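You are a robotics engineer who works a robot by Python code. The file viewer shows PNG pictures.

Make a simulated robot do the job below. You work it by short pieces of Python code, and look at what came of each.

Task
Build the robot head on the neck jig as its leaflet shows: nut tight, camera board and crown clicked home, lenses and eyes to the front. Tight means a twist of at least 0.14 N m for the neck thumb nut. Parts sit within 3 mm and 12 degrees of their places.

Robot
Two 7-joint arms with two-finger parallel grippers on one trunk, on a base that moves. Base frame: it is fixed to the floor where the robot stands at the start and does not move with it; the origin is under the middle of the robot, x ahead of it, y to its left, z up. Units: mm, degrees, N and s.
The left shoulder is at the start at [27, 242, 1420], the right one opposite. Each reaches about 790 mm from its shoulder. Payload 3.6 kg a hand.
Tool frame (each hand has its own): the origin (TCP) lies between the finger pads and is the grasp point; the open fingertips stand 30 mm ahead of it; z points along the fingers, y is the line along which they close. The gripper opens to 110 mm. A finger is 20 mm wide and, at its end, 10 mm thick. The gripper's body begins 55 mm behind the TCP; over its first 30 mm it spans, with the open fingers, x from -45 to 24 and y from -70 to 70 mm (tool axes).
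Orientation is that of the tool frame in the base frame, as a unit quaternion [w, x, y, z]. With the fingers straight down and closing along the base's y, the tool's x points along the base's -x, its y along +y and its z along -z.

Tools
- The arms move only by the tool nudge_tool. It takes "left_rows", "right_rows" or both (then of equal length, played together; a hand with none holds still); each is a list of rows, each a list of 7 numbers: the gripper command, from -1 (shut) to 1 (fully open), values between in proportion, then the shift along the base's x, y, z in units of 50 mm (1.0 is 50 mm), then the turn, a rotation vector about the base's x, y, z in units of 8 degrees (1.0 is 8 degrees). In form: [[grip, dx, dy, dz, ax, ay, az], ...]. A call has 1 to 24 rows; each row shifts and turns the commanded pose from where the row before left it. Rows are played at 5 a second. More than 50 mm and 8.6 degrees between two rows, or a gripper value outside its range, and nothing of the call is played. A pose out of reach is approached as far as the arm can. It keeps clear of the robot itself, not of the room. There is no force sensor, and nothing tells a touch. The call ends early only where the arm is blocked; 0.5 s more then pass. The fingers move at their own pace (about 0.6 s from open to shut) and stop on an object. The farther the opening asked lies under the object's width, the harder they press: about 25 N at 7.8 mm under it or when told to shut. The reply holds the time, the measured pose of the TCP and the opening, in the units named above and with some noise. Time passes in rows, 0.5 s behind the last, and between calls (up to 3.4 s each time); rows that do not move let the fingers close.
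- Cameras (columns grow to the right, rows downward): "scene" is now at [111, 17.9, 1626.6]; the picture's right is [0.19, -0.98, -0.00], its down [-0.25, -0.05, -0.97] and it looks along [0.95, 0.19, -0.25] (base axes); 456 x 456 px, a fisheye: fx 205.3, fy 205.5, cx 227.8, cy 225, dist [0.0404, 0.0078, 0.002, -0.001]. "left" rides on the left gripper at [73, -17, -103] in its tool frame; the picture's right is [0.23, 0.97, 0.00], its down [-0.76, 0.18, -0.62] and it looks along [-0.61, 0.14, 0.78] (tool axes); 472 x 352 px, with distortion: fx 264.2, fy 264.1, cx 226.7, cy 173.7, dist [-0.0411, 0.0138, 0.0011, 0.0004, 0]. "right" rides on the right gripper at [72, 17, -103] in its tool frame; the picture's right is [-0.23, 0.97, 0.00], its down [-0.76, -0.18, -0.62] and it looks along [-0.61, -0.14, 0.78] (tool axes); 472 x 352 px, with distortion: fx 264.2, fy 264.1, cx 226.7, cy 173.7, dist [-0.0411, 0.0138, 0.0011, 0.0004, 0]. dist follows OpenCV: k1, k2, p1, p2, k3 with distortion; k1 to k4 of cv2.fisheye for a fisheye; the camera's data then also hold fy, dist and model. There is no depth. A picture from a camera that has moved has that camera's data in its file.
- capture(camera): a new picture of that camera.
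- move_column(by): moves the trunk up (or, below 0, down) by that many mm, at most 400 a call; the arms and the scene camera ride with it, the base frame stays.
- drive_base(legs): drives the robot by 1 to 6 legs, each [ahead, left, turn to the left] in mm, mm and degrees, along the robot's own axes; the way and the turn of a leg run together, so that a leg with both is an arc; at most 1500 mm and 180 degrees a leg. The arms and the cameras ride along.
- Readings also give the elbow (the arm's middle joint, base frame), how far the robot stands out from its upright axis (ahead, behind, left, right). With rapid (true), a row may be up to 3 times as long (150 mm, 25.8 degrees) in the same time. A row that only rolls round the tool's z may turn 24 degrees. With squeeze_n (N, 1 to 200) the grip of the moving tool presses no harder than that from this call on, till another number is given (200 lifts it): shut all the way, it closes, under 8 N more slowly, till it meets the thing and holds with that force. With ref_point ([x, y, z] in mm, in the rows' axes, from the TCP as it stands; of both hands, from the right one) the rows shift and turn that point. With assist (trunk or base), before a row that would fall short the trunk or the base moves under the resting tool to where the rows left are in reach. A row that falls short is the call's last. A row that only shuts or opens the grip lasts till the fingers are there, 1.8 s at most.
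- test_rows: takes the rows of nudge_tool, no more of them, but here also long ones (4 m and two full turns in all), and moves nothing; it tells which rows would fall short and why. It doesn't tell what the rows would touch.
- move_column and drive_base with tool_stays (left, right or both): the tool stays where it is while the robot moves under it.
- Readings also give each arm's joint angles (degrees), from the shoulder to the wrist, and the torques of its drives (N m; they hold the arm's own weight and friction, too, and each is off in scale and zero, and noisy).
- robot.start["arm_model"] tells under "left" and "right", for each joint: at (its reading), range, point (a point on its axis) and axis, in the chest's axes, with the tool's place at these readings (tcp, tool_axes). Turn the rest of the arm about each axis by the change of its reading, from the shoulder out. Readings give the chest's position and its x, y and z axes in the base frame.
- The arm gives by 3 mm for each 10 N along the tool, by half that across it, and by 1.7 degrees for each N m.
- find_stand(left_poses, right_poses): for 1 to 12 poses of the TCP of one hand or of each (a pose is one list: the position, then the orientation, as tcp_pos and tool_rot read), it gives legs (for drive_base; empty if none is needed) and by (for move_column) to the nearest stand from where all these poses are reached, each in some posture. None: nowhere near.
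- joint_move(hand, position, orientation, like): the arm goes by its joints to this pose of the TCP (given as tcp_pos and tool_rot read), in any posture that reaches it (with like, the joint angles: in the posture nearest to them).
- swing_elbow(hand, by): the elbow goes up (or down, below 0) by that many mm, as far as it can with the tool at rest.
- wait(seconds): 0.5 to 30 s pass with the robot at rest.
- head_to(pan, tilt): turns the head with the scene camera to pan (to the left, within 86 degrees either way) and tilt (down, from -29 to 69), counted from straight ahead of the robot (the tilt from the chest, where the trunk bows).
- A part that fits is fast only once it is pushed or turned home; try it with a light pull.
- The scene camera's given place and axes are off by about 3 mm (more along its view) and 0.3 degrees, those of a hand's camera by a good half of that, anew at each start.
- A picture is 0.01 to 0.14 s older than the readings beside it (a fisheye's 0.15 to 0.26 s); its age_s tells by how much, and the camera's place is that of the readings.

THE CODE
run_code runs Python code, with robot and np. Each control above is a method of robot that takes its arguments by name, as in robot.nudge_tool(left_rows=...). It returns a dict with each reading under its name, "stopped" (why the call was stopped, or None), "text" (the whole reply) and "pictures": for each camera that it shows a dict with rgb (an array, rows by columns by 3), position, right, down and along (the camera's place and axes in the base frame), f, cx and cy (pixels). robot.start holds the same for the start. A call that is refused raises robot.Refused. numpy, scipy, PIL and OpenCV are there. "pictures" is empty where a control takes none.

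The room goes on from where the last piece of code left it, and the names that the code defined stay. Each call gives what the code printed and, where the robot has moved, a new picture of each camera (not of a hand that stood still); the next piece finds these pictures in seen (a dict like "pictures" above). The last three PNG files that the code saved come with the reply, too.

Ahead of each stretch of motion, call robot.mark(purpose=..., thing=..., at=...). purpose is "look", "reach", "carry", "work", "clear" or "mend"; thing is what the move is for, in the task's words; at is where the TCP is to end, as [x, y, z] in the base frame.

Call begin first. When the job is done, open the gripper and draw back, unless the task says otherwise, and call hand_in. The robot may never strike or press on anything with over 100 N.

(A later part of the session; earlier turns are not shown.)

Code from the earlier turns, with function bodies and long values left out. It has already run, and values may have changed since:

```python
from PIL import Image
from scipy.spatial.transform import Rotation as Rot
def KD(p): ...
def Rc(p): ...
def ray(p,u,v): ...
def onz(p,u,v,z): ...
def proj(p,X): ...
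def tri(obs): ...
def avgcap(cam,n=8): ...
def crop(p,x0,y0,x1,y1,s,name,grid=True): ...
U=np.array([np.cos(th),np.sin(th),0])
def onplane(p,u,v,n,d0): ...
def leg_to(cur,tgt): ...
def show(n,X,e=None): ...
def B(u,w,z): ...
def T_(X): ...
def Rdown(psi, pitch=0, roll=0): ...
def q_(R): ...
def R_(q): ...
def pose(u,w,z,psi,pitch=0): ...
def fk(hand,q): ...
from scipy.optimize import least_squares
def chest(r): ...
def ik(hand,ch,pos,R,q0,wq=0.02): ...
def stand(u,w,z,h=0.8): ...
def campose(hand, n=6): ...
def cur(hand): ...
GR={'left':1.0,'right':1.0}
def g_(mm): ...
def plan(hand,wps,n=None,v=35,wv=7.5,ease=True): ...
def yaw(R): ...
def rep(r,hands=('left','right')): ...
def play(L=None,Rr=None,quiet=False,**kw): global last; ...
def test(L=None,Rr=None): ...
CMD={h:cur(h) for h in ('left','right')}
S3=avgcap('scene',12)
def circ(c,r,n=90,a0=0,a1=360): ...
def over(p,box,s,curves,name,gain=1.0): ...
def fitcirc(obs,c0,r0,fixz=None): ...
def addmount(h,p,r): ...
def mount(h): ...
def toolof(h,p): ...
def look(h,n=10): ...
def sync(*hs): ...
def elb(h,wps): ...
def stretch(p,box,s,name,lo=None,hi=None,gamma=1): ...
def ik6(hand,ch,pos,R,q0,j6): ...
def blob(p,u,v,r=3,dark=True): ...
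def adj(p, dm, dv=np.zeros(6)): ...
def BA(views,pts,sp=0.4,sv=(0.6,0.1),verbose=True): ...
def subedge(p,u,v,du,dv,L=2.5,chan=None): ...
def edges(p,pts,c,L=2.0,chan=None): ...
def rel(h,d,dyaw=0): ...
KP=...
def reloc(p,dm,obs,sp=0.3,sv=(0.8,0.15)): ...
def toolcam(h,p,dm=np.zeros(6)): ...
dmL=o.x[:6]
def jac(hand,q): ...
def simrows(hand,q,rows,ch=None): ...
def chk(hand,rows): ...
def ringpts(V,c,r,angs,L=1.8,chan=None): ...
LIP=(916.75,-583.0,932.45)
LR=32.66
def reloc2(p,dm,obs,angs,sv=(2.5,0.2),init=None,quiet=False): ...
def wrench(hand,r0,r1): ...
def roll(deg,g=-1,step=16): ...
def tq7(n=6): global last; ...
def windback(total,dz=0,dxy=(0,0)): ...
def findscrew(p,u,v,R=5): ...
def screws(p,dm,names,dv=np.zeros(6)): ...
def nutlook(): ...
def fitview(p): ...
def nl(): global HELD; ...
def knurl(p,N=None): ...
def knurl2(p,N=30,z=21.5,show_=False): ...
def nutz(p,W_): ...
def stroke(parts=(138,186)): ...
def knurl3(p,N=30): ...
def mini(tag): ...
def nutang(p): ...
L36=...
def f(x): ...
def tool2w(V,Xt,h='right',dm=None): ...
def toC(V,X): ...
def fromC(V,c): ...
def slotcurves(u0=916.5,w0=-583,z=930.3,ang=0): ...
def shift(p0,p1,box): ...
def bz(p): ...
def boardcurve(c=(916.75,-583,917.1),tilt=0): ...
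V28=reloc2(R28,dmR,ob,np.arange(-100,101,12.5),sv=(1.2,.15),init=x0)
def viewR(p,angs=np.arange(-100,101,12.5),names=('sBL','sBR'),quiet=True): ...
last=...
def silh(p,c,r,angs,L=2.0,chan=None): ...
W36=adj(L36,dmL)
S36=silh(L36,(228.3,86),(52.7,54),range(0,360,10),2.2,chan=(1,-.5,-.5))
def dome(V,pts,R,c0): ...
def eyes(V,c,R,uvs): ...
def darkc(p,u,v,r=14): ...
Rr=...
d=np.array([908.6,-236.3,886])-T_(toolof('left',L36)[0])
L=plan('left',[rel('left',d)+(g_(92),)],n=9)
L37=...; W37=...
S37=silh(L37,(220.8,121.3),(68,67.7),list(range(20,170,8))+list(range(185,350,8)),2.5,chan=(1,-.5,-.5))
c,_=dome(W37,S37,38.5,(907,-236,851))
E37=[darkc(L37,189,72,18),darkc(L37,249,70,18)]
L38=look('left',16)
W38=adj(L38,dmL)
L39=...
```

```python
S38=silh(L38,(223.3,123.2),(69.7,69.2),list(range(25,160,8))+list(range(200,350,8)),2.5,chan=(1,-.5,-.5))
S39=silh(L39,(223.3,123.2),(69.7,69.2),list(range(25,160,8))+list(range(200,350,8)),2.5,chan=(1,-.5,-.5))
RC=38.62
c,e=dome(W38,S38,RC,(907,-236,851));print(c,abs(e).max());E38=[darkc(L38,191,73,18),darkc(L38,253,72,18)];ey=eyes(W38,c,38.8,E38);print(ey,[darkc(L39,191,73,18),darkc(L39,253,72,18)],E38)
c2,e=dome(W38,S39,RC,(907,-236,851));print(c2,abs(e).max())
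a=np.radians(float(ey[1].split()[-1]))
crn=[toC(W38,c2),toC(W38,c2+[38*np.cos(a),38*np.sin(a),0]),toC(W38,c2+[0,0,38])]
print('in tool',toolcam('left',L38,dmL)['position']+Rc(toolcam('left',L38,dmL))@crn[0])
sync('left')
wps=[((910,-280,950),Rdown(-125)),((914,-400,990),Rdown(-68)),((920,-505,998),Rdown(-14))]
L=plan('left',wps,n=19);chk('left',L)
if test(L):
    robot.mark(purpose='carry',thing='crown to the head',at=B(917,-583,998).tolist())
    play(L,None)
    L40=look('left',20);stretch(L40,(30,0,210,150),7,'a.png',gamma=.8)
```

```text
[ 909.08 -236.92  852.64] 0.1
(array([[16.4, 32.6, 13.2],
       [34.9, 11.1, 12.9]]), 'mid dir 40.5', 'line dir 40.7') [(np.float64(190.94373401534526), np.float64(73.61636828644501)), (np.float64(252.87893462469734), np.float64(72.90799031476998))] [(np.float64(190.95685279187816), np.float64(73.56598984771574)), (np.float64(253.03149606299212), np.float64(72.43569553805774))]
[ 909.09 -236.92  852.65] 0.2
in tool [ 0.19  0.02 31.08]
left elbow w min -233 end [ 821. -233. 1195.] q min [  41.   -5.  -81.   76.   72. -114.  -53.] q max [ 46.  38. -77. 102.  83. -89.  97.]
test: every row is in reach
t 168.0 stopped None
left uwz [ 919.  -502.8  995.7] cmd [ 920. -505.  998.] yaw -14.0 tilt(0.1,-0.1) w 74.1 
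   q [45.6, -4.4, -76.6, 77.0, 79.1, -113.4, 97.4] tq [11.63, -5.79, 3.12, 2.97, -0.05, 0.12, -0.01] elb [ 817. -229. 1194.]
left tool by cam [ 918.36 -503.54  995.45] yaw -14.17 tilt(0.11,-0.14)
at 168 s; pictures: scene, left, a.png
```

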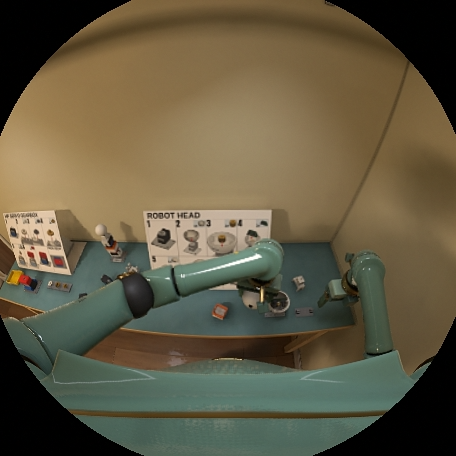

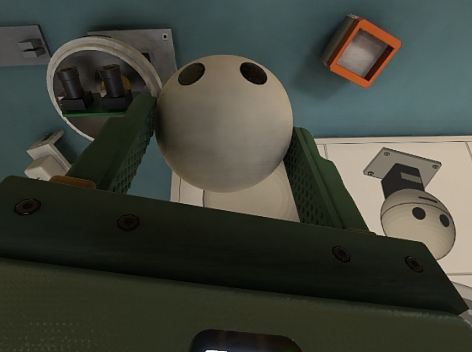

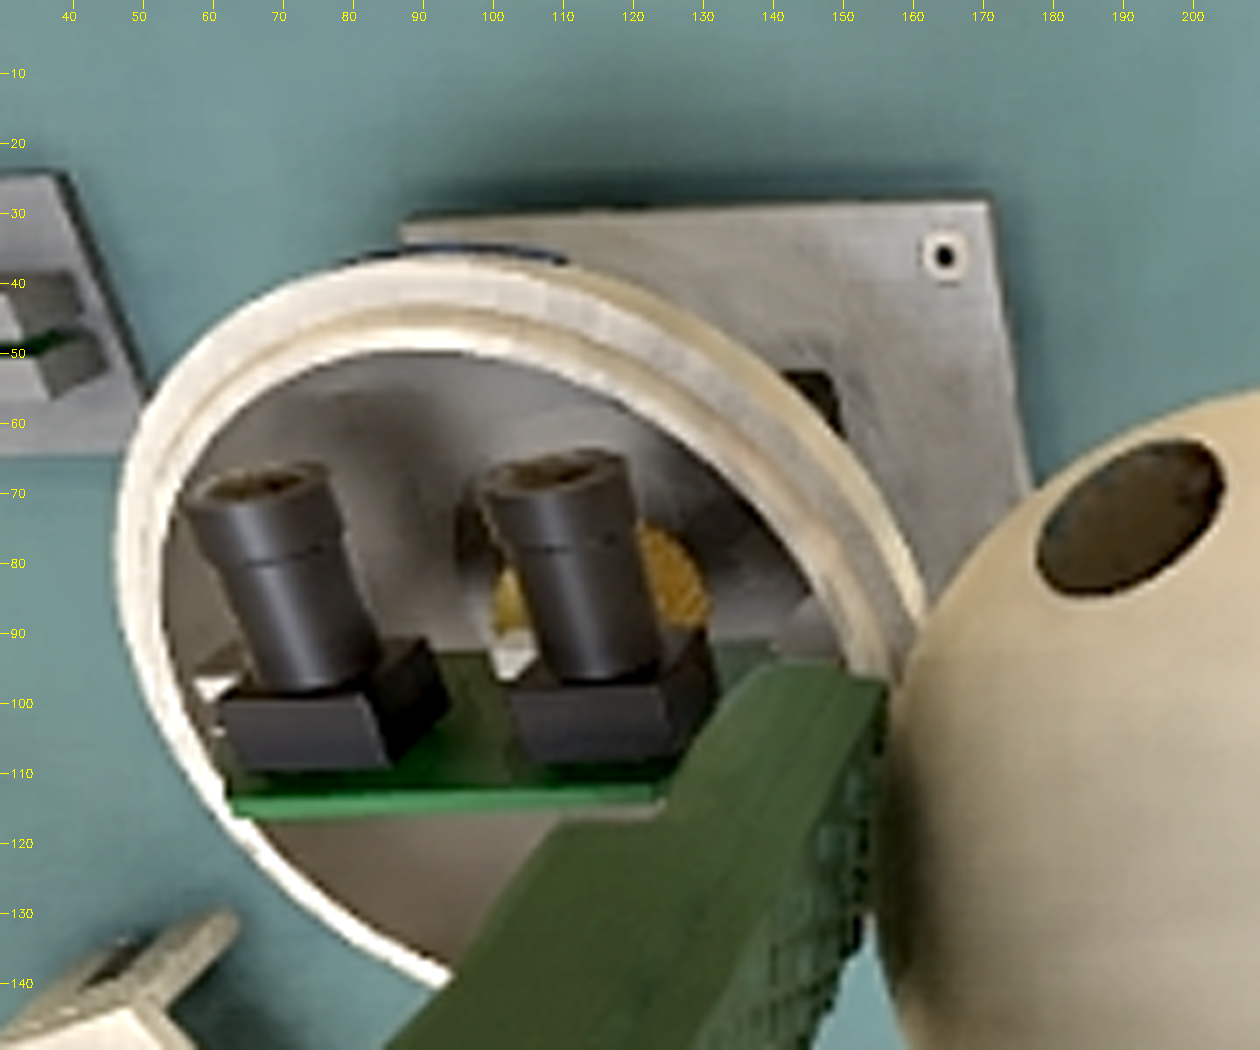

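```python
ob={'sFL':findscrew(L40,164.5,36.2,2),'hFL':(38.7,24.5),'hBL':(52,64.5)}
KP['hFL']=(881.07,-659.75,852.6)
ob.pop('hBL')
q=reloc(L40,dmL,ob,sv=(2.5,.15));x0=np.r_[q['position']-adj(L40,dmL)['position'],0,0,0]+1e-6
W40=reloc2(L40,dmL,ob,np.arange(125,310,10),init=x0)
print([fromC(W40,c_) for c_ in crn])
for n,o in [('top R',[(W40,62.5,114.7),(V28,257.5,95.3)]),('Rblk of',[(W40,61.3,99.7),(V28,259,102.8)])]:
    X,e=tri(o);print(n,T_(X),e)
over(W40,(40,30,170,150),8,[boardcurve((915.95,-583,917.1)),boardcurve((916.3,-583,917.1),-4),circ(LIP,LR),circ((916.85,-583,928.6),38.62)],'a.png',1.3)
```

```text
reloc [0.69 1.61 2.78] [-0.04 -0.01  0.06] res [ 0.1 -0.1 -0.1  0.1]
reloc [ 1.57  1.16 -0.93] [-0.22  0.04  0.04] res [ 0.2  0.  -1.6  0.1  0.1  0.1  0.1 -0.1  0.1 -0.1  0.1  0.  -0.  -0.1 -0.   0.  -0.1  0.1 -0.  -0.1  0.9  0.2 -0. ]
[array([ 919.73, -502.53,  963.45]), array([ 881.73, -502.17,  963.36]), array([ 919.65, -502.04, 1001.44])]
top R [ 916.04 -601.75  952.62] [array([-1.3, -0.5]), array([-1.1, -0.6])]
Rblk of [ 908.82 -602.25  946.99] [array([-1. , -0.4]), array([-0.8, -0.5])]
at 168 s; pictures: a.png
```

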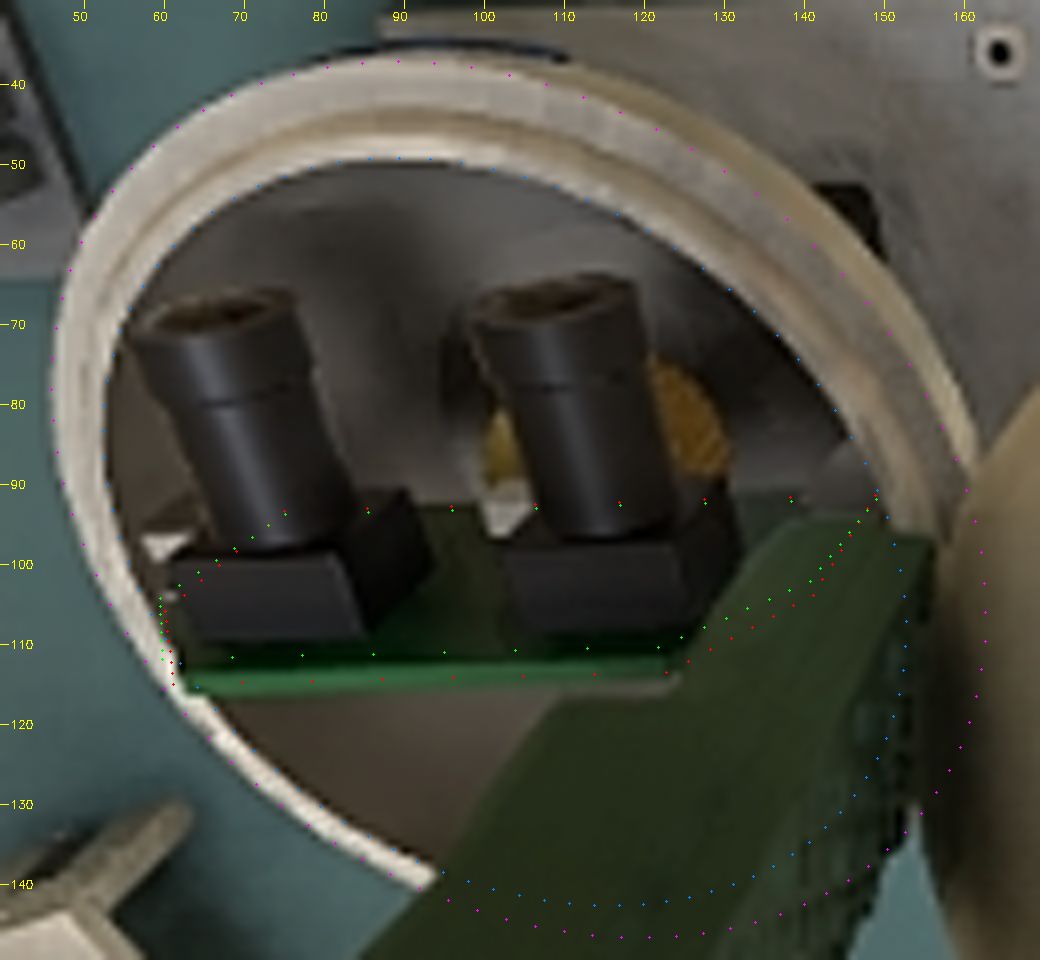

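```python
sync('left');C=fromC(W40,crn[0]);SH=np.array([916.85,-583.0,928.5])
dR=Rot.from_rotvec(np.radians(0.5)*U)*Rot.from_euler('z',0.9,degrees=True)
d=SH+[0,0,33.5]-C;d[1]-=0.27
P0=T_(CMD['left'][0]);R1_=dR*CMD['left'][1]
play(plan('left',[(P0+d*[.8,.8,0],R1_),(P0+d,R1_)],n=6),None)
def viewL(p,angs,quiet=False):
    q=adj(p,dmL,np.r_[B(1.3,.7,-2),0,0,0]);ob={}
    for n in ('sFR','sFL'):
        u,v=proj(q,B(*KP[n]))[0];dd=B(*KP[n])-q['position'];Xl=T_(q['position']+dd*(927-q['position'][2])/dd[2])
        if v>5 and np.hypot(Xl[0]-917,Xl[1]+583)>41: ob[n]=findscrew(p,u,v,4)
    x=np.r_[B(1.3,.7,-2),0,0,0]+1e-6
    for it in range(3):
        q=adj(p,dmL,x);pts=ringpts(q,(916.85,-583,928.6),38.62,angs,2.5 if it<2 else 1.5) if it and len(angs) else []
        def f(dv):
            q=adj(p,dmL,dv);o=[(dv[:3]-B(1.3,.7,-2))/1.3,dv[3:]/.12]+[(proj(q,B(*KP[n]))[0]-uv)/.2 for n,uv in ob.items()]
            return np.concatenate(o+[[(np.hypot(*(T_(onz(q,u,v,928.6))[:2]-[916.85,-583]))-38.62)/.3 for u,v in pts]])
        o=least_squares(f,x,loss='soft_l1');x=o.x
    if not quiet: print(list(ob),'dv',T_(x[:3]),x[3:],'res',(o.fun[6:]*.25).round(1))
    return adj(p,dmL,x)
L41=look('left',20);W41=viewL(L41,[]);print([fromC(W41,c_) for c_ in crn])
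over(W41,(140,0,310,130),7,[circ(LIP,LR),circ((916.85,-583,928.6),38.62)],'a.png',1.3)
```

```text
t 170.0 stopped None
left uwz [ 917.3 -584.2  995.8] cmd [ 916.1 -583.5  994.3] yaw -13.1 tilt(0.1,0.1) w 74.1 
   q [51.8, -20.8, -83.7, 54.0, 79.7, -101.7, 93.0] tq [11.19, -7.53, 3.09, 2.29, -0.04, -0.01, 0.0] elb [ 817. -317. 1236.]
left tool by cam [ 916.45 -585.27  996.43] yaw -13.14 tilt(0.11,0.08)
['sFR', 'sFL'] dv [ 1.45  0.82 -1.3 ] [ 0.02  0.01 -0.08] res [-0.1 -0.2  0.1  0.3]
[array([ 917.74, -584.37,  964.06]), array([ 879.74, -584.61,  963.9 ]), array([ 917.58, -584.17, 1002.06])]
at 170 s; pictures: scene, left, a.png
```

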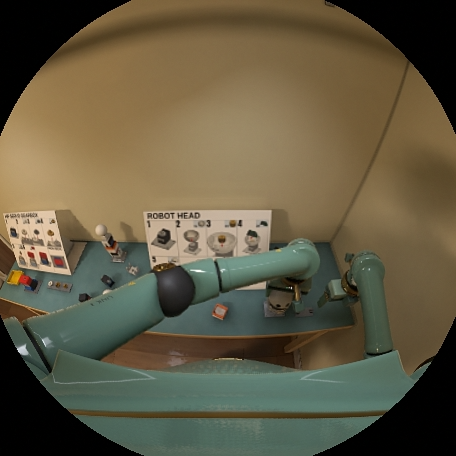

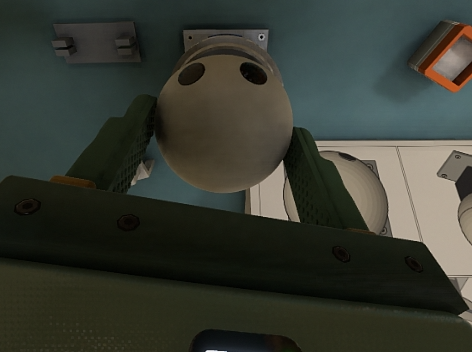

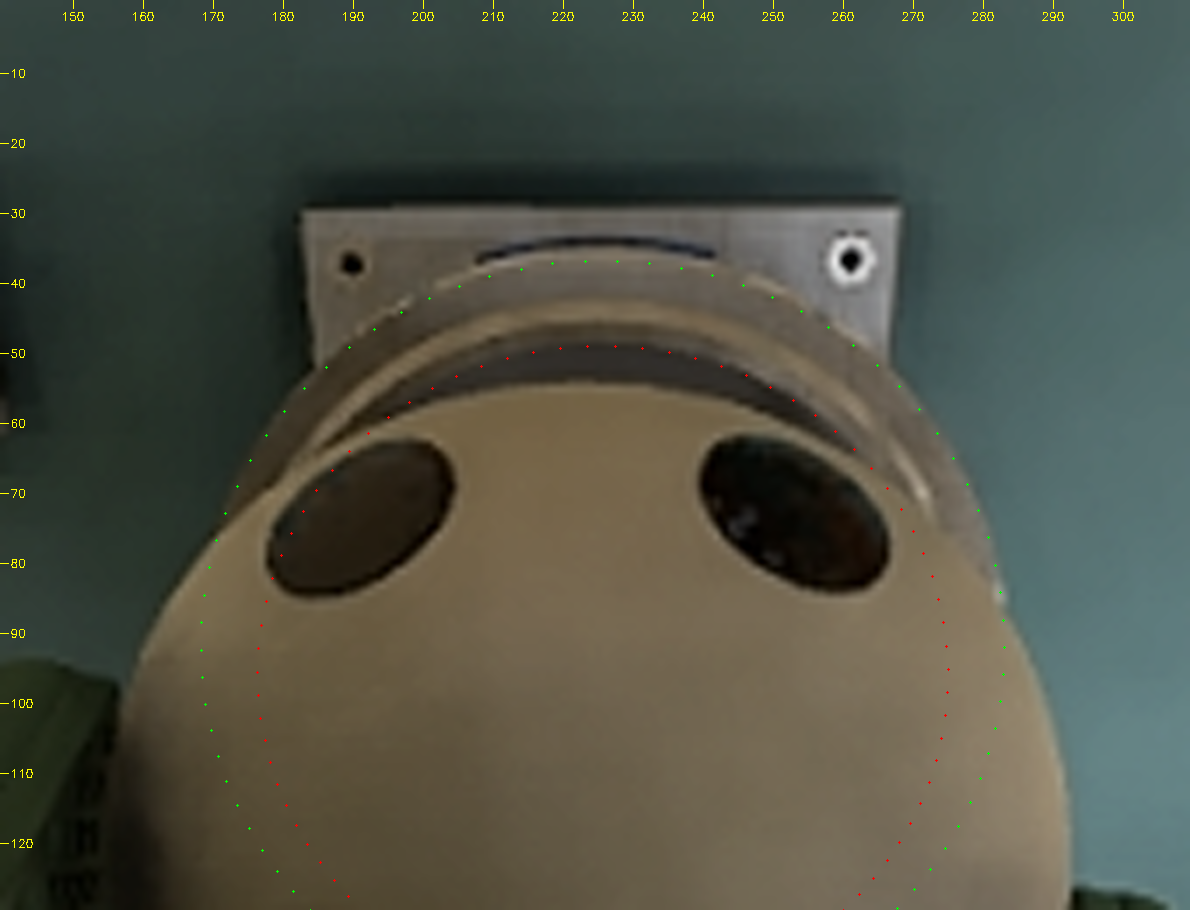

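```python
L=plan('left',[rel('left',(-.9,1.3,-6)),rel('left',(-.9,1.3,-28))],n=5)
if test(L):
    robot.mark(purpose='work',thing='crown onto the shell',at=B(*rel('left',(-.9,1.3,-35.5))[0]).tolist())
    play(L,None)
    L42=look('left',20);W42=viewL(L42,[]);print([fromC(W42,c_) for c_ in crn],shift(L41,L42,(170,58,275,90)))
    over(W42,(140,20,310,130),7,[circ((916.85,-583,928.6),38.62)],'a.png',1.3)
```

```text
test: every row is in reach
t 171.8 stopped None
left uwz [ 915.5 -584.4  966.4] cmd [ 915.2 -582.2  966.3] yaw -13.1 tilt(0.2,0.2) w 74.1 
   q [56.7, -22.7, -98.0, 47.4, 87.5, -88.0, 89.1] tq [11.9, -7.04, 2.69, 1.84, -0.03, 0.08, -0.03] elb [ 828. -323. 1250.]
left tool by cam [ 915.2  -584.51  966.62] yaw -13.19 tilt(0.03,0.13)
['sFR', 'sFL'] dv [ 1.92  0.42 -1.83] [ 0.01 -0.01 -0.04] res [-0.  -0.1  0.   0.1]
[array([ 916.91, -584.01,  933.72]), array([ 878.91, -584.25,  933.61]), array([ 916.8 , -583.84,  971.72])] [-0.01 -0.  ]
at 172 s; pictures: scene, left, a.png
```

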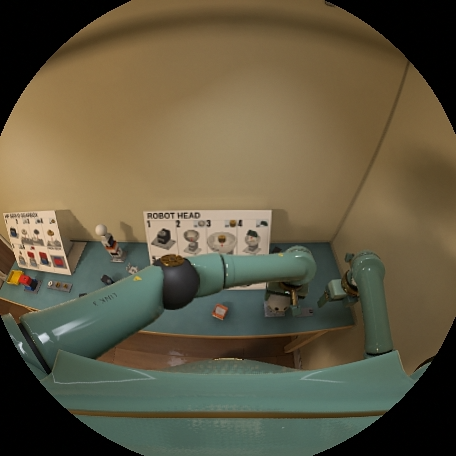

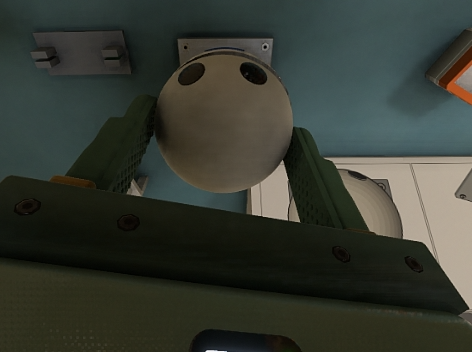

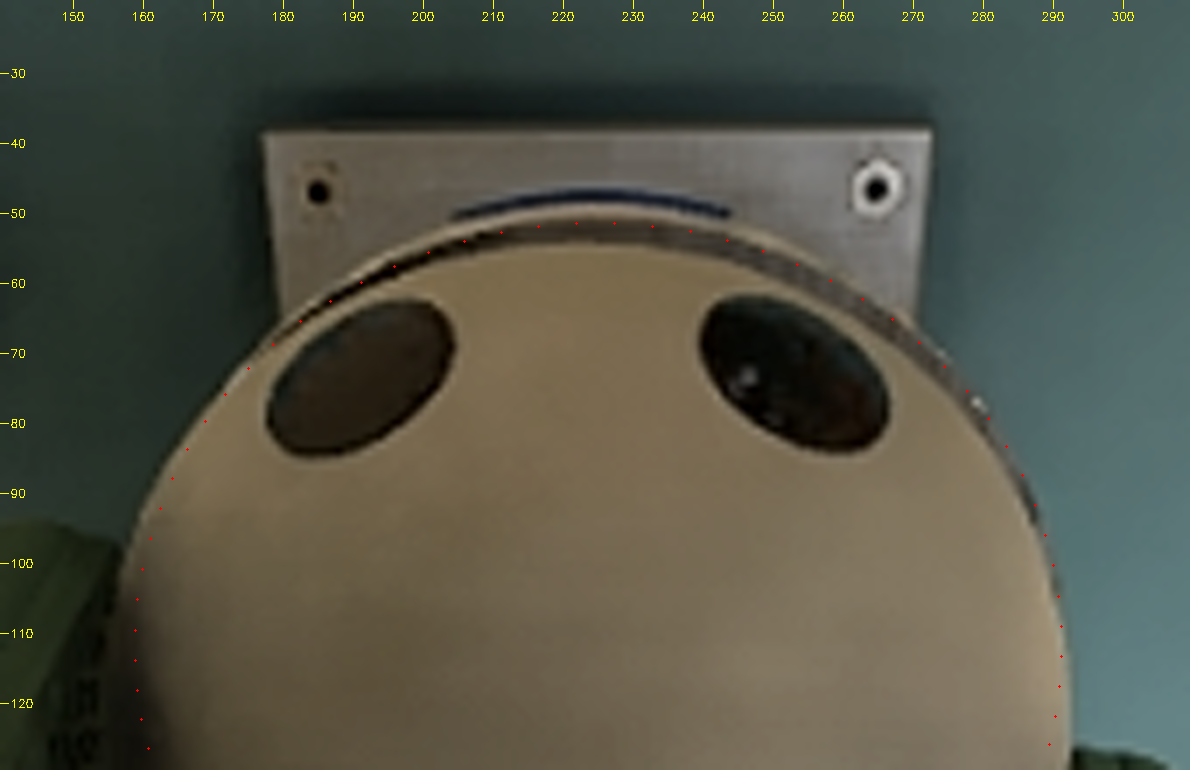

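```python
L=plan('left',[rel('left',(-.3,1.0,0))],n=1)+[[-1,0,0,-2/50,0,0,0]]*3
if test(L):
    play(L,None)
    L43=look('left',20);W43=viewL(L43,[]);print([fromC(W43,c_) for c_ in crn],shift(L41,L43,(170,58,275,90)))
    over(W43,(140,20,310,130),7,[circ((916.85,-583,928.6),38.62)],'a.png',1.3)
```

```text
test: every row is in reach
t 172.9 stopped None
left uwz [ 915.5 -582.7  962.7] cmd [ 914.9 -581.2  960.3] yaw -13.1 tilt(0.2,0.2) w 74.1 
   q [57.1, -23.0, -100.2, 46.7, 88.6, -86.0, 88.4] tq [11.87, -7.76, 2.8, 1.31, 0.03, 0.11, -0.04] elb [ 826. -324. 1253.]
left tool by cam [ 915.33 -581.73  963.15] yaw -13.15 tilt(0.15,0.21)
['sFR', 'sFL'] dv [ 1.17 -0.97 -2.67] [-0.   -0.   -0.07] res [ 0.  -0.2 -0.1  0.2]
[array([ 916.34, -582.55,  929.43]), array([ 878.34, -582.79,  929.25]), array([ 916.15, -582.43,  967.43])] [-0.06  0.01]
at 173 s; pictures: scene, left, a.png
```

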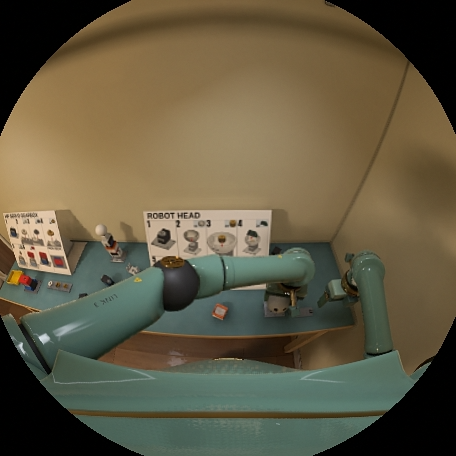

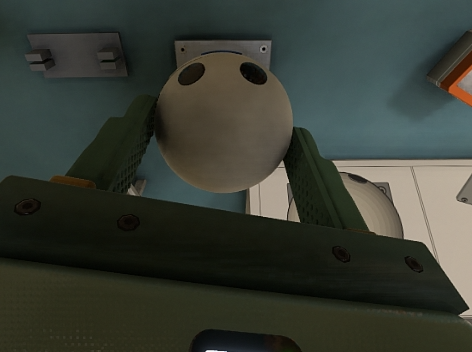

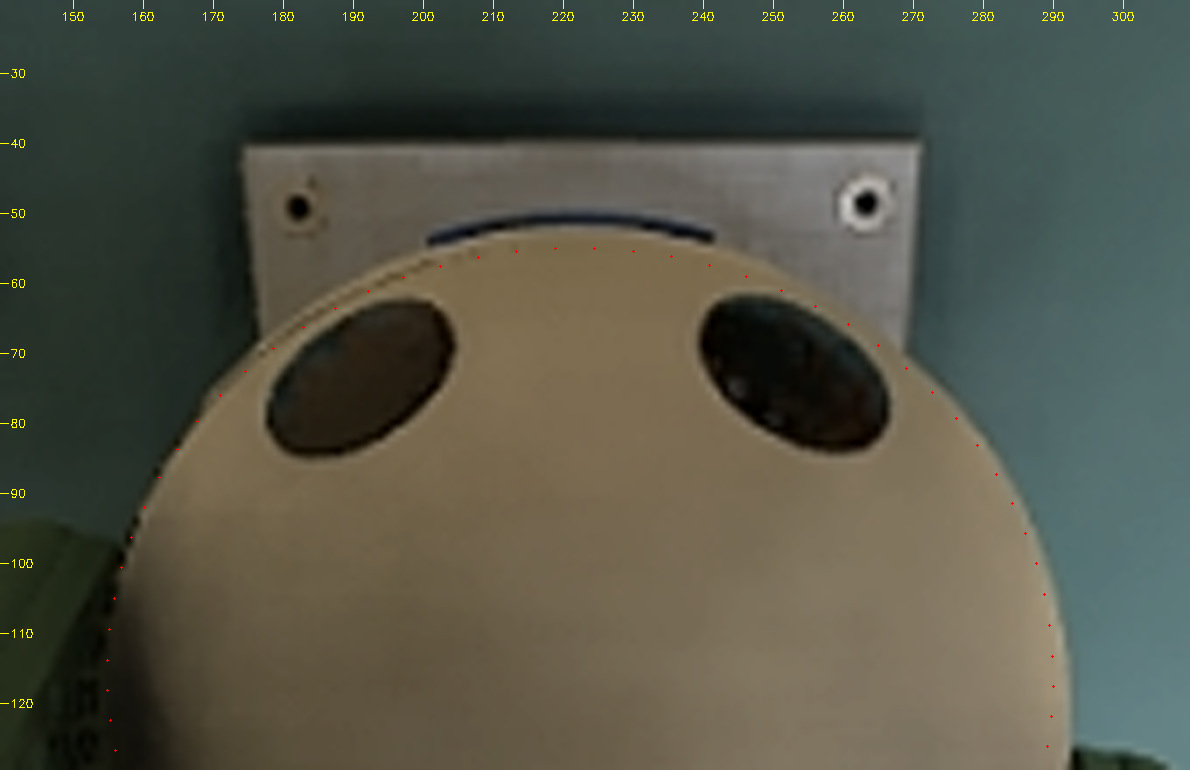

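```python
L=plan('left',[rel('left',(0.2,-.4,-4))],n=3)
if test(L):
    play(L,None)
    L44=look('left',20);W44=viewL(L44,[]);print([fromC(W44,c_) for c_ in crn],'crown in hand',shift(L41,L44,(170,58,275,90)),'plate',shift(L43,L44,(170,34,200,56)),shift(L43,L44,(248,34,280,56)),'mouth',shift(L43,L44,(198,46,246,56)))
    over(W44,(140,20,310,130),7,[circ((916.85,-583,928.6),38.62)],'a.png',1.3)
    R33=look('right',20);stretch(R33,(0,40,70,170),9,'b.png')
```

```text
test: every row is in reach
t 173.6 stopped None
left uwz [ 915.7 -583.2  962.2] cmd [ 915.1 -581.6  956.3] yaw -13.2 tilt(-0.0,0.4) w 74.1 
   q [57.0, -23.4, -100.1, 45.8, 88.6, -85.9, 87.9] tq [10.58, -6.99, 1.97, 0.62, -0.06, 0.07, -0.04] elb [ 822. -330. 1252.]
left tool by cam [ 915.51 -582.27  962.56] yaw -13.15 tilt(0.08,0.29)
['sFR', 'sFL'] dv [ 1.15 -1.07 -2.64] [-0.   -0.01 -0.05] res [ 0.  -0.1 -0.1  0.1]
[array([ 916.46, -583.13,  928.88]), array([ 878.47, -583.38,  928.74]), array([ 916.32, -583.06,  966.88])] crown in hand [-0.18  0.06] plate [0.47 0.03] [0.74 0.13] mouth [ 1.04 -0.12]
right tool by cam [ 878.49 -750.61  995.46] yaw 179.82 tilt(0.16,-0.05)
at 174 s; pictures: scene, a.png, b.png
```

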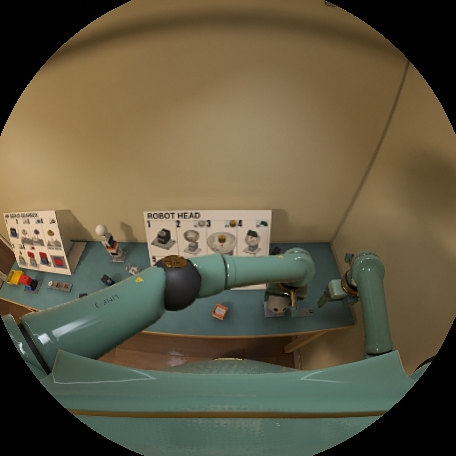

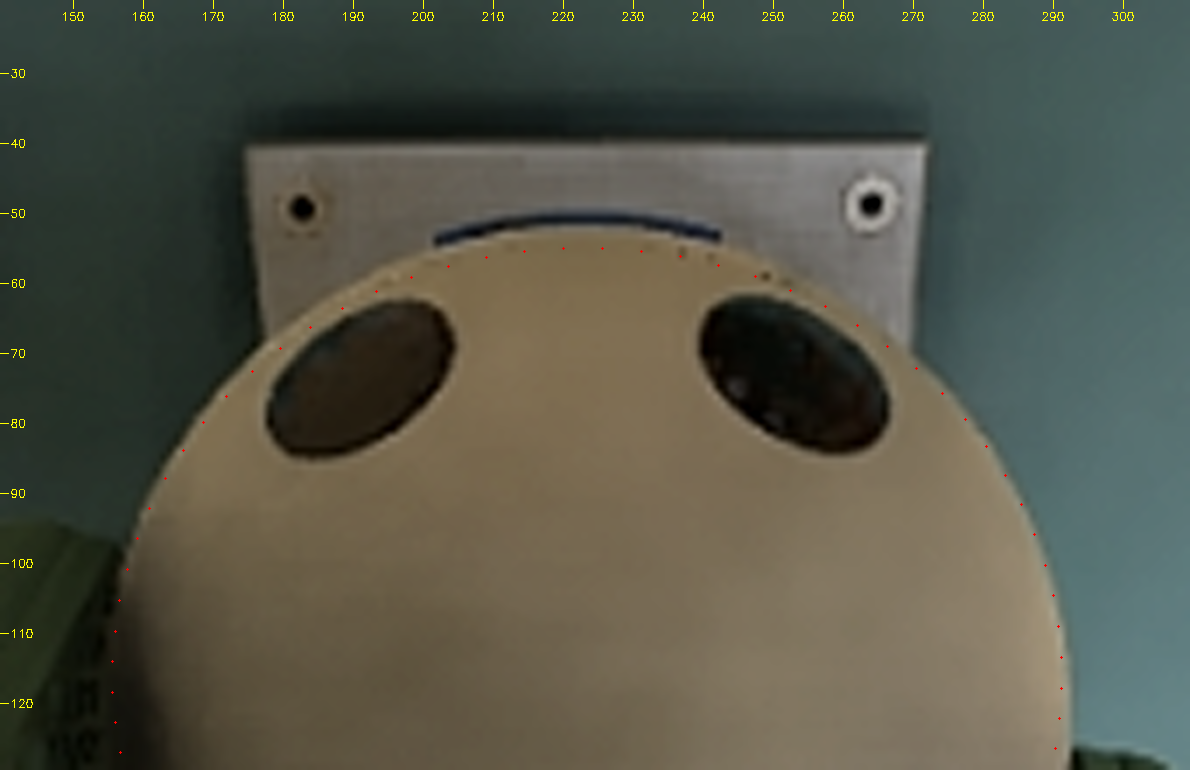

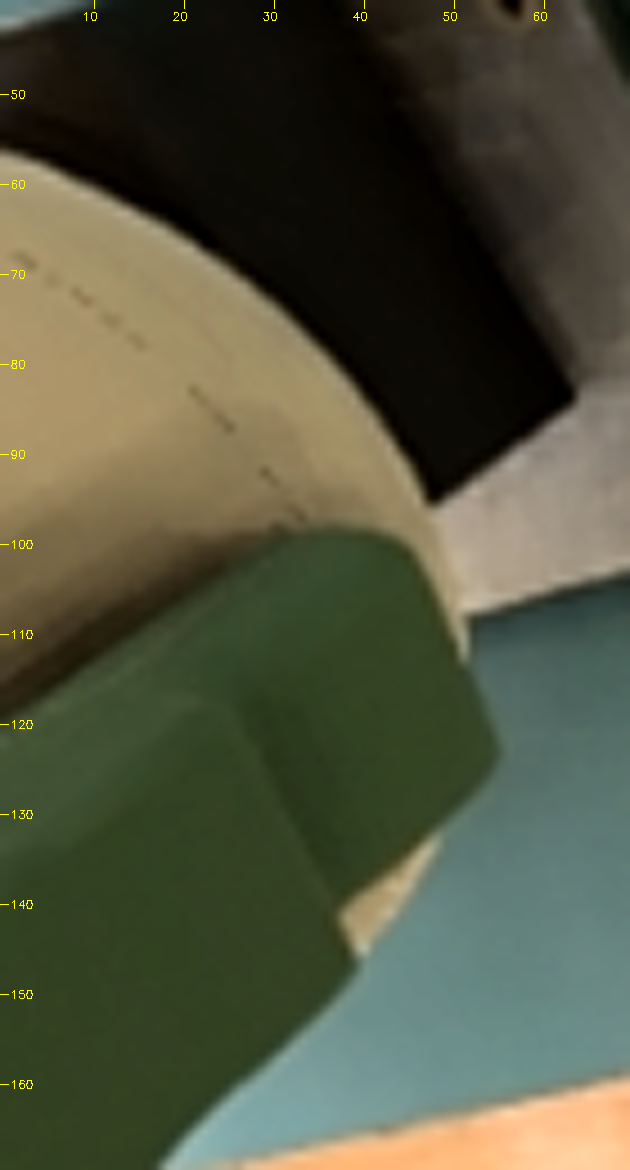

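```python
robot.mark(purpose='work',thing='crown: light test pull',at=B(*rel('left',(0,0,9))[0]).tolist())
play([[-1,0,0,2.2/50,0,0,0]]*2+[[-1,0,0,0,0,0,0]],None,squeeze_n=2.5)
L45=avgcap('left',16);R34=avgcap('right',16)
play([[-1,0,0,1.2/50,0,0,0]]*4,None)
L46=avgcap('left',16);R35=avgcap('right',16)
print('crown in hand',shift(L45,L46,(170,58,275,90)),'plate',shift(L45,L46,(248,34,280,56)),'mouth',shift(L45,L46,(198,44,246,56)))
Image.fromarray(np.hstack([stretch(p,(0,40,70,170),6,None) for p in (R34,R35)])).save('b.png')
Image.fromarray(np.vstack([stretch(p,(150,30,300,100),7,None) for p in (L45,L46)])).save('a.png')
```

```text
t 174.4 stopped None
left uwz [ 914.6 -583.1  963.3] cmd [ 915.1 -581.6  960.7] yaw -13.0 tilt(0.1,0.2) w 74.4 
   q [57.2, -22.8, -100.1, 47.2, 88.6, -86.4, 89.0] tq [12.48, -6.25, 3.34, 1.61, 0.09, -0.42, -0.1] elb [ 827. -326. 1253.]
t 176.0 stopped None
left uwz [ 915.1 -583.4  968.7] cmd [ 915.1 -581.6  965.5] yaw -13.0 tilt(0.1,0.2) w 71.2 
   q [57.8, -22.5, -99.7, 48.1, 89.2, -87.2, 89.6] tq [11.54, -7.07, 3.18, 1.11, -0.18, 0.07, -0.09] elb [ 831. -325. 1256.]
Traceback (most recent call last):
  File "code108", line 7, in <module>
    print('crown in hand',shift(L45,L46,(170,58,275,90)),'plate',shift(L45,L46,(248,34,280,56)),'mouth',shift(L45,L46,(198,44,246,56)))
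                                                                                                        ~~~~~^^^^^^^^^^^^^^^^^^^^^^^^^
  File "code85", line 8, in shift
    M=np.eye(2,3,dtype=np.float32);cv2.findTransformECC(a,b,M,cv2.MOTION_TRANSLATION,(3,100,1e-6),None,1);return M[:,2]
                                   ~~~~~~~~~~~~~~~~~~~~^^^^^^^^^^^^^^^^^^^^^^^^^^^^^^^^^^^^^^^^^^^^^^^^^^
cv2.error: OpenCV(4.12.0) /io/opencv/modules/video/src/ecc.cpp:589: error: (-7:Iterations do not converge) The algorithm stopped before its convergence. The correlation is going to be minimized. Images may be uncorrelated or non-overlapped in function 'findTransformECC'
at 176 s; pictures: scene, left
```

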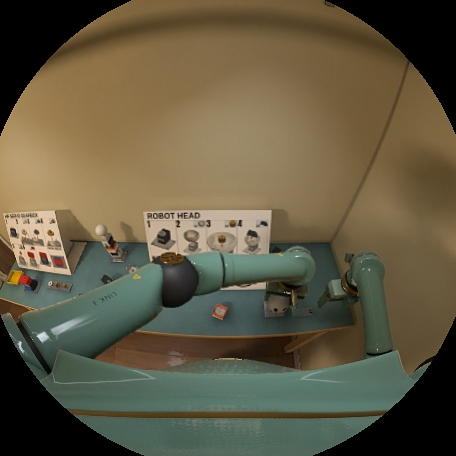

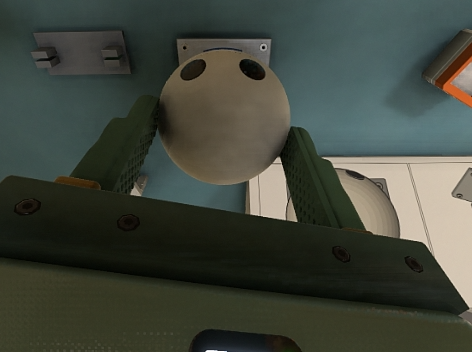

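```python
print('crown in hand',shift(L45,L46,(170,58,275,90)))
Image.fromarray(np.hstack([stretch(p,(0,40,70,170),7,None) for p in (R34,R35)])).save('b.png')
Image.fromarray(np.vstack([stretch(p,(150,30,300,100),7,None) for p in (L45,L46)])).save('a.png')
W46=viewL(L46,[]);S46=silh(L46,(224.5,118),(66.3,67.3),list(range(25,160,8)),2.5,chan=(1,-.5,-.5))
print(eyes(W46,np.array([916.85,-583,928.6]),38.8,[darkc(L46,193,69,18),darkc(L46,252,68,18)]))
W44=viewL(L44,[],True);print(eyes(W44,np.array([916.85,-583,928.6]),38.8,[darkc(L44,191,73,18),darkc(L44,253,72,18)]))
```

```text
crown in hand [ 0.44 -4.11]
['sFR', 'sFL'] dv [ 1.26  0.47 -2.04] [ 0.01  0.   -0.06] res [-0.  -0.1 -0.   0.1]
(array([[-33.7, -14.3,  12.8],
       [-33.8,  14.1,  12.8]]), 'mid dir -179.8', 'line dir 0.2')
(array([[-33.6, -14.6,  12.8],
       [-33.8,  13.9,  13. ]]), 'mid dir -179.5', 'line dir 0.4')
at 176 s; pictures: b.png, a.png
```

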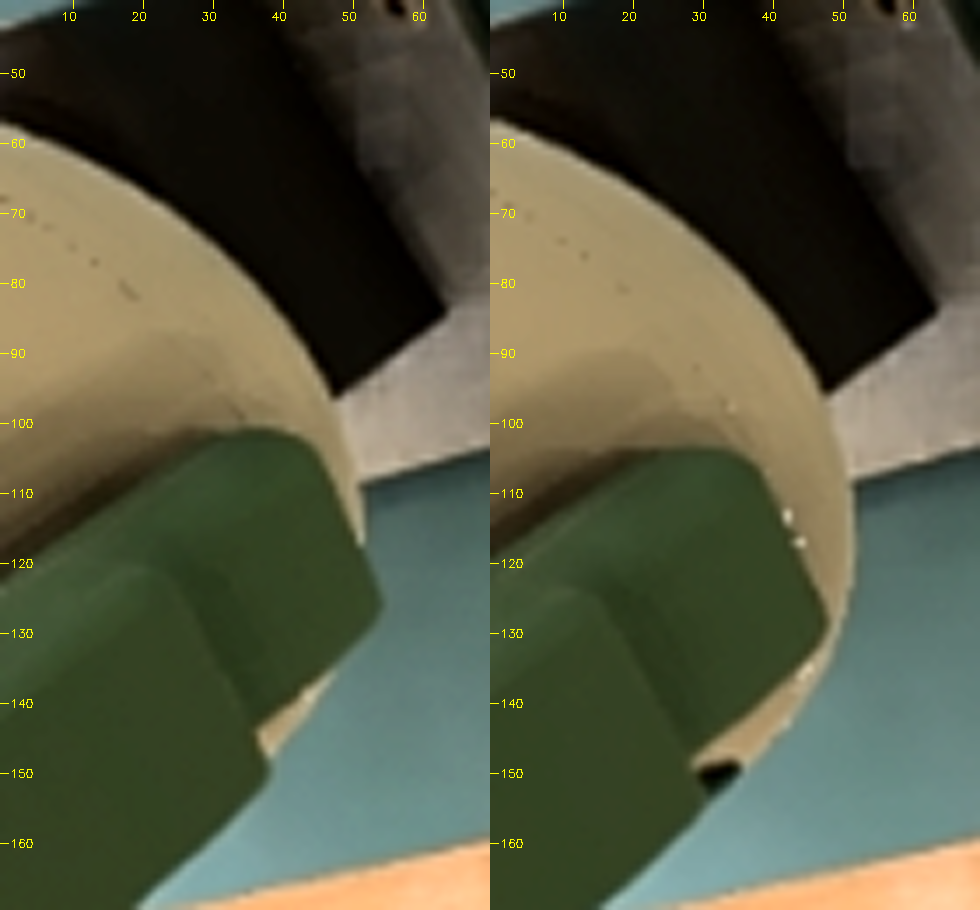

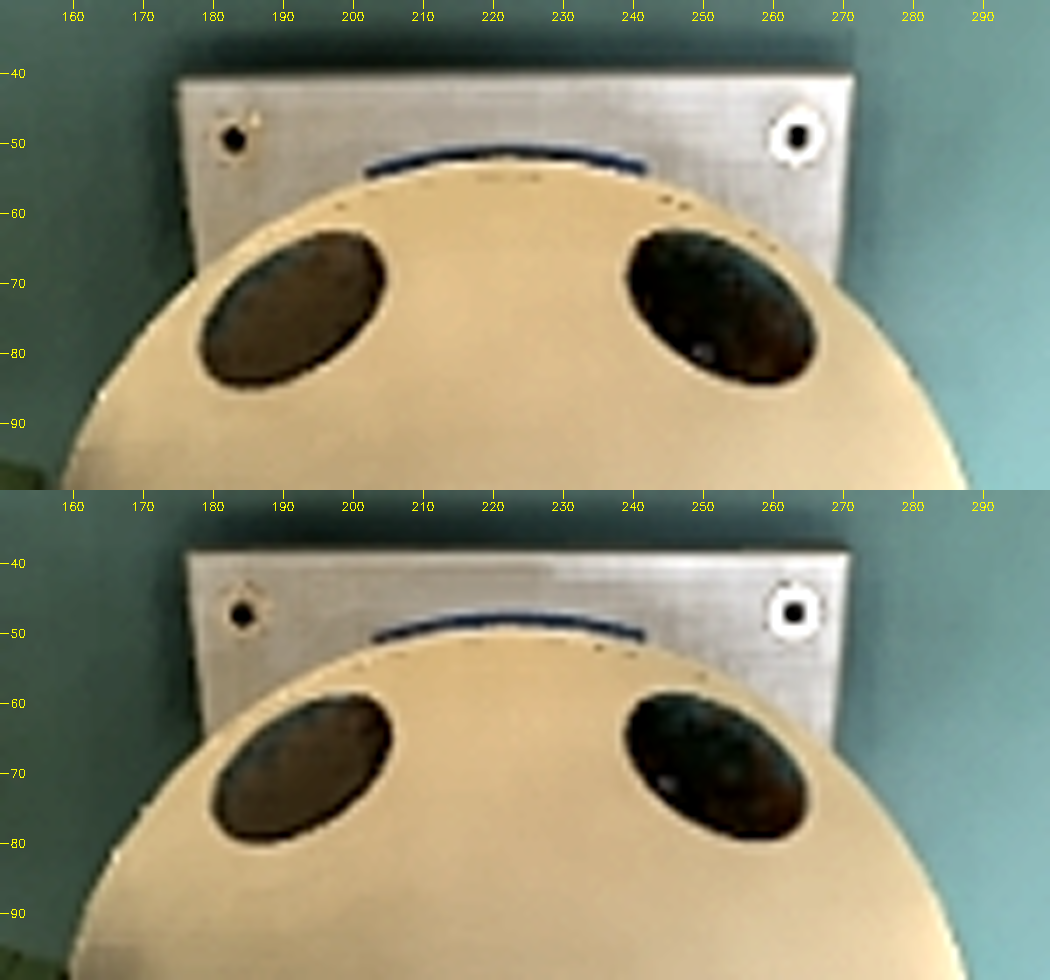

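```python
sync('left','right')
robot.mark(purpose='clear',thing='crown and finished head',at=B(850,-400,1040).tolist())
L=[[g_(92),0,0,0,0,0,0]]
GR['left']=g_(92)
L+=plan('left',[((914,-580,1008),Rdown(-13),g_(100)),((890,-510,1035),Rdown(-10),1.0),((850,-400,1040),Rdown(-5),1.0)],n=9)
if test(L):
    play(L,None,squeeze_n=200)
    S9=avgcap('scene',12);R36=avgcap('right',12);L47=avgcap('left',12)
    crop(S9,60,205,360,345,5,'a.png');crop(S9,255,280,325,330,14,'b.png');stretch(R36,(0,30,110,170),7,'c.png')
    for n,a_,b_,z in [('orange box',(219,308),None,860)]: print(n,T_(onz(S3,*a_,z)))
```

```text
test: every row is in reach
t 178.8 stopped None
left uwz [ 851.4 -400.1 1039.5] cmd [ 850. -400. 1040.] yaw -5.3 tilt(0.0,0.1) w 108.4 
   q [70.9, 15.6, -105.7, 113.1, 91.9, -95.2, 126.1] tq [12.28, -0.71, 4.27, 1.33, 0.08, -0.08, 0.02] elb [ 886. -119. 1295.]
orange box [ 902.19 -392.05  860.  ]
at 179 s; pictures: scene, left, a.png, b.png, c.png
```

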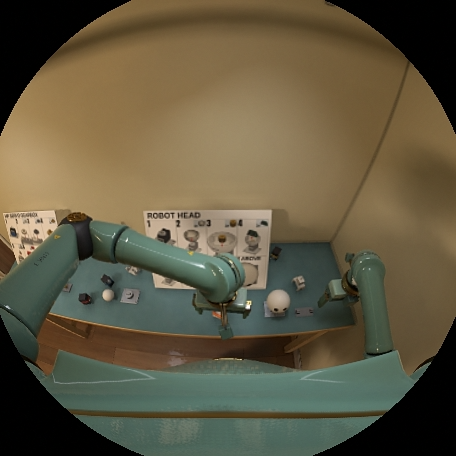

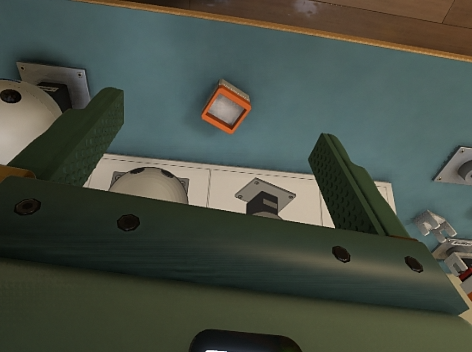

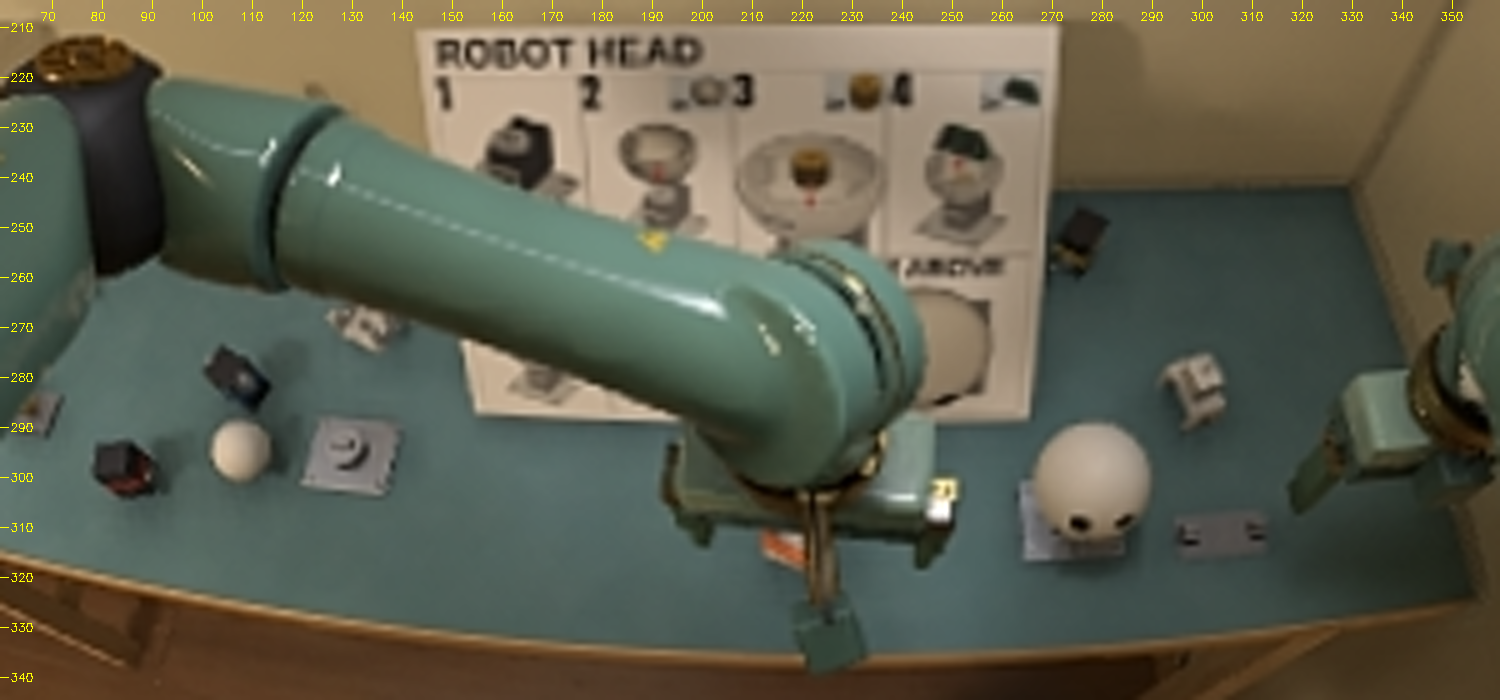

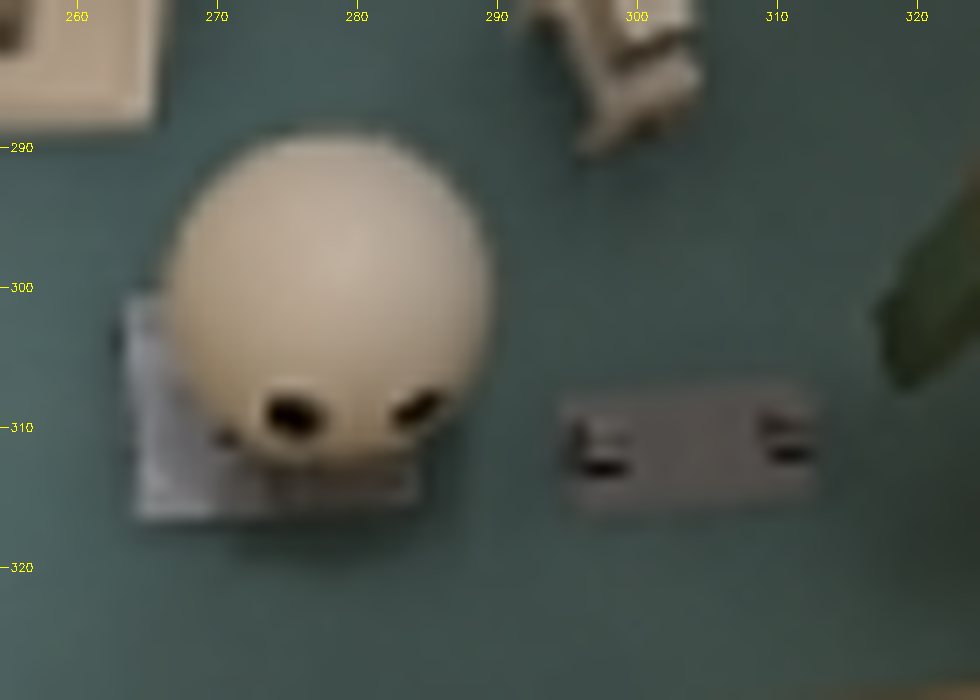

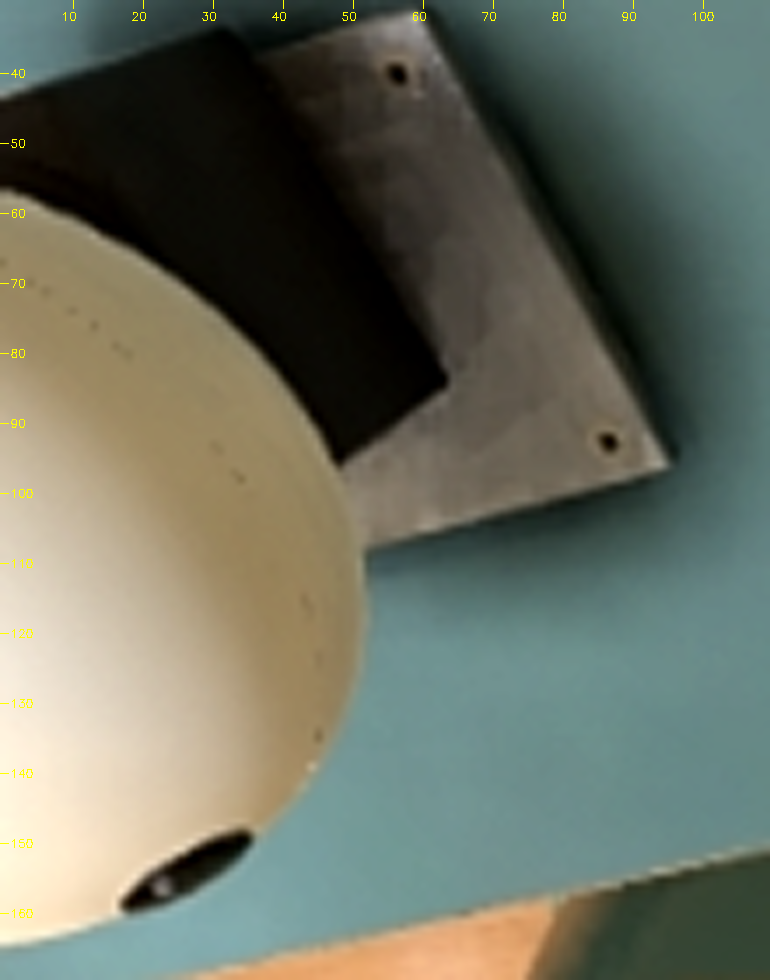

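Request:
hand_in()

```text
Handed in.
```

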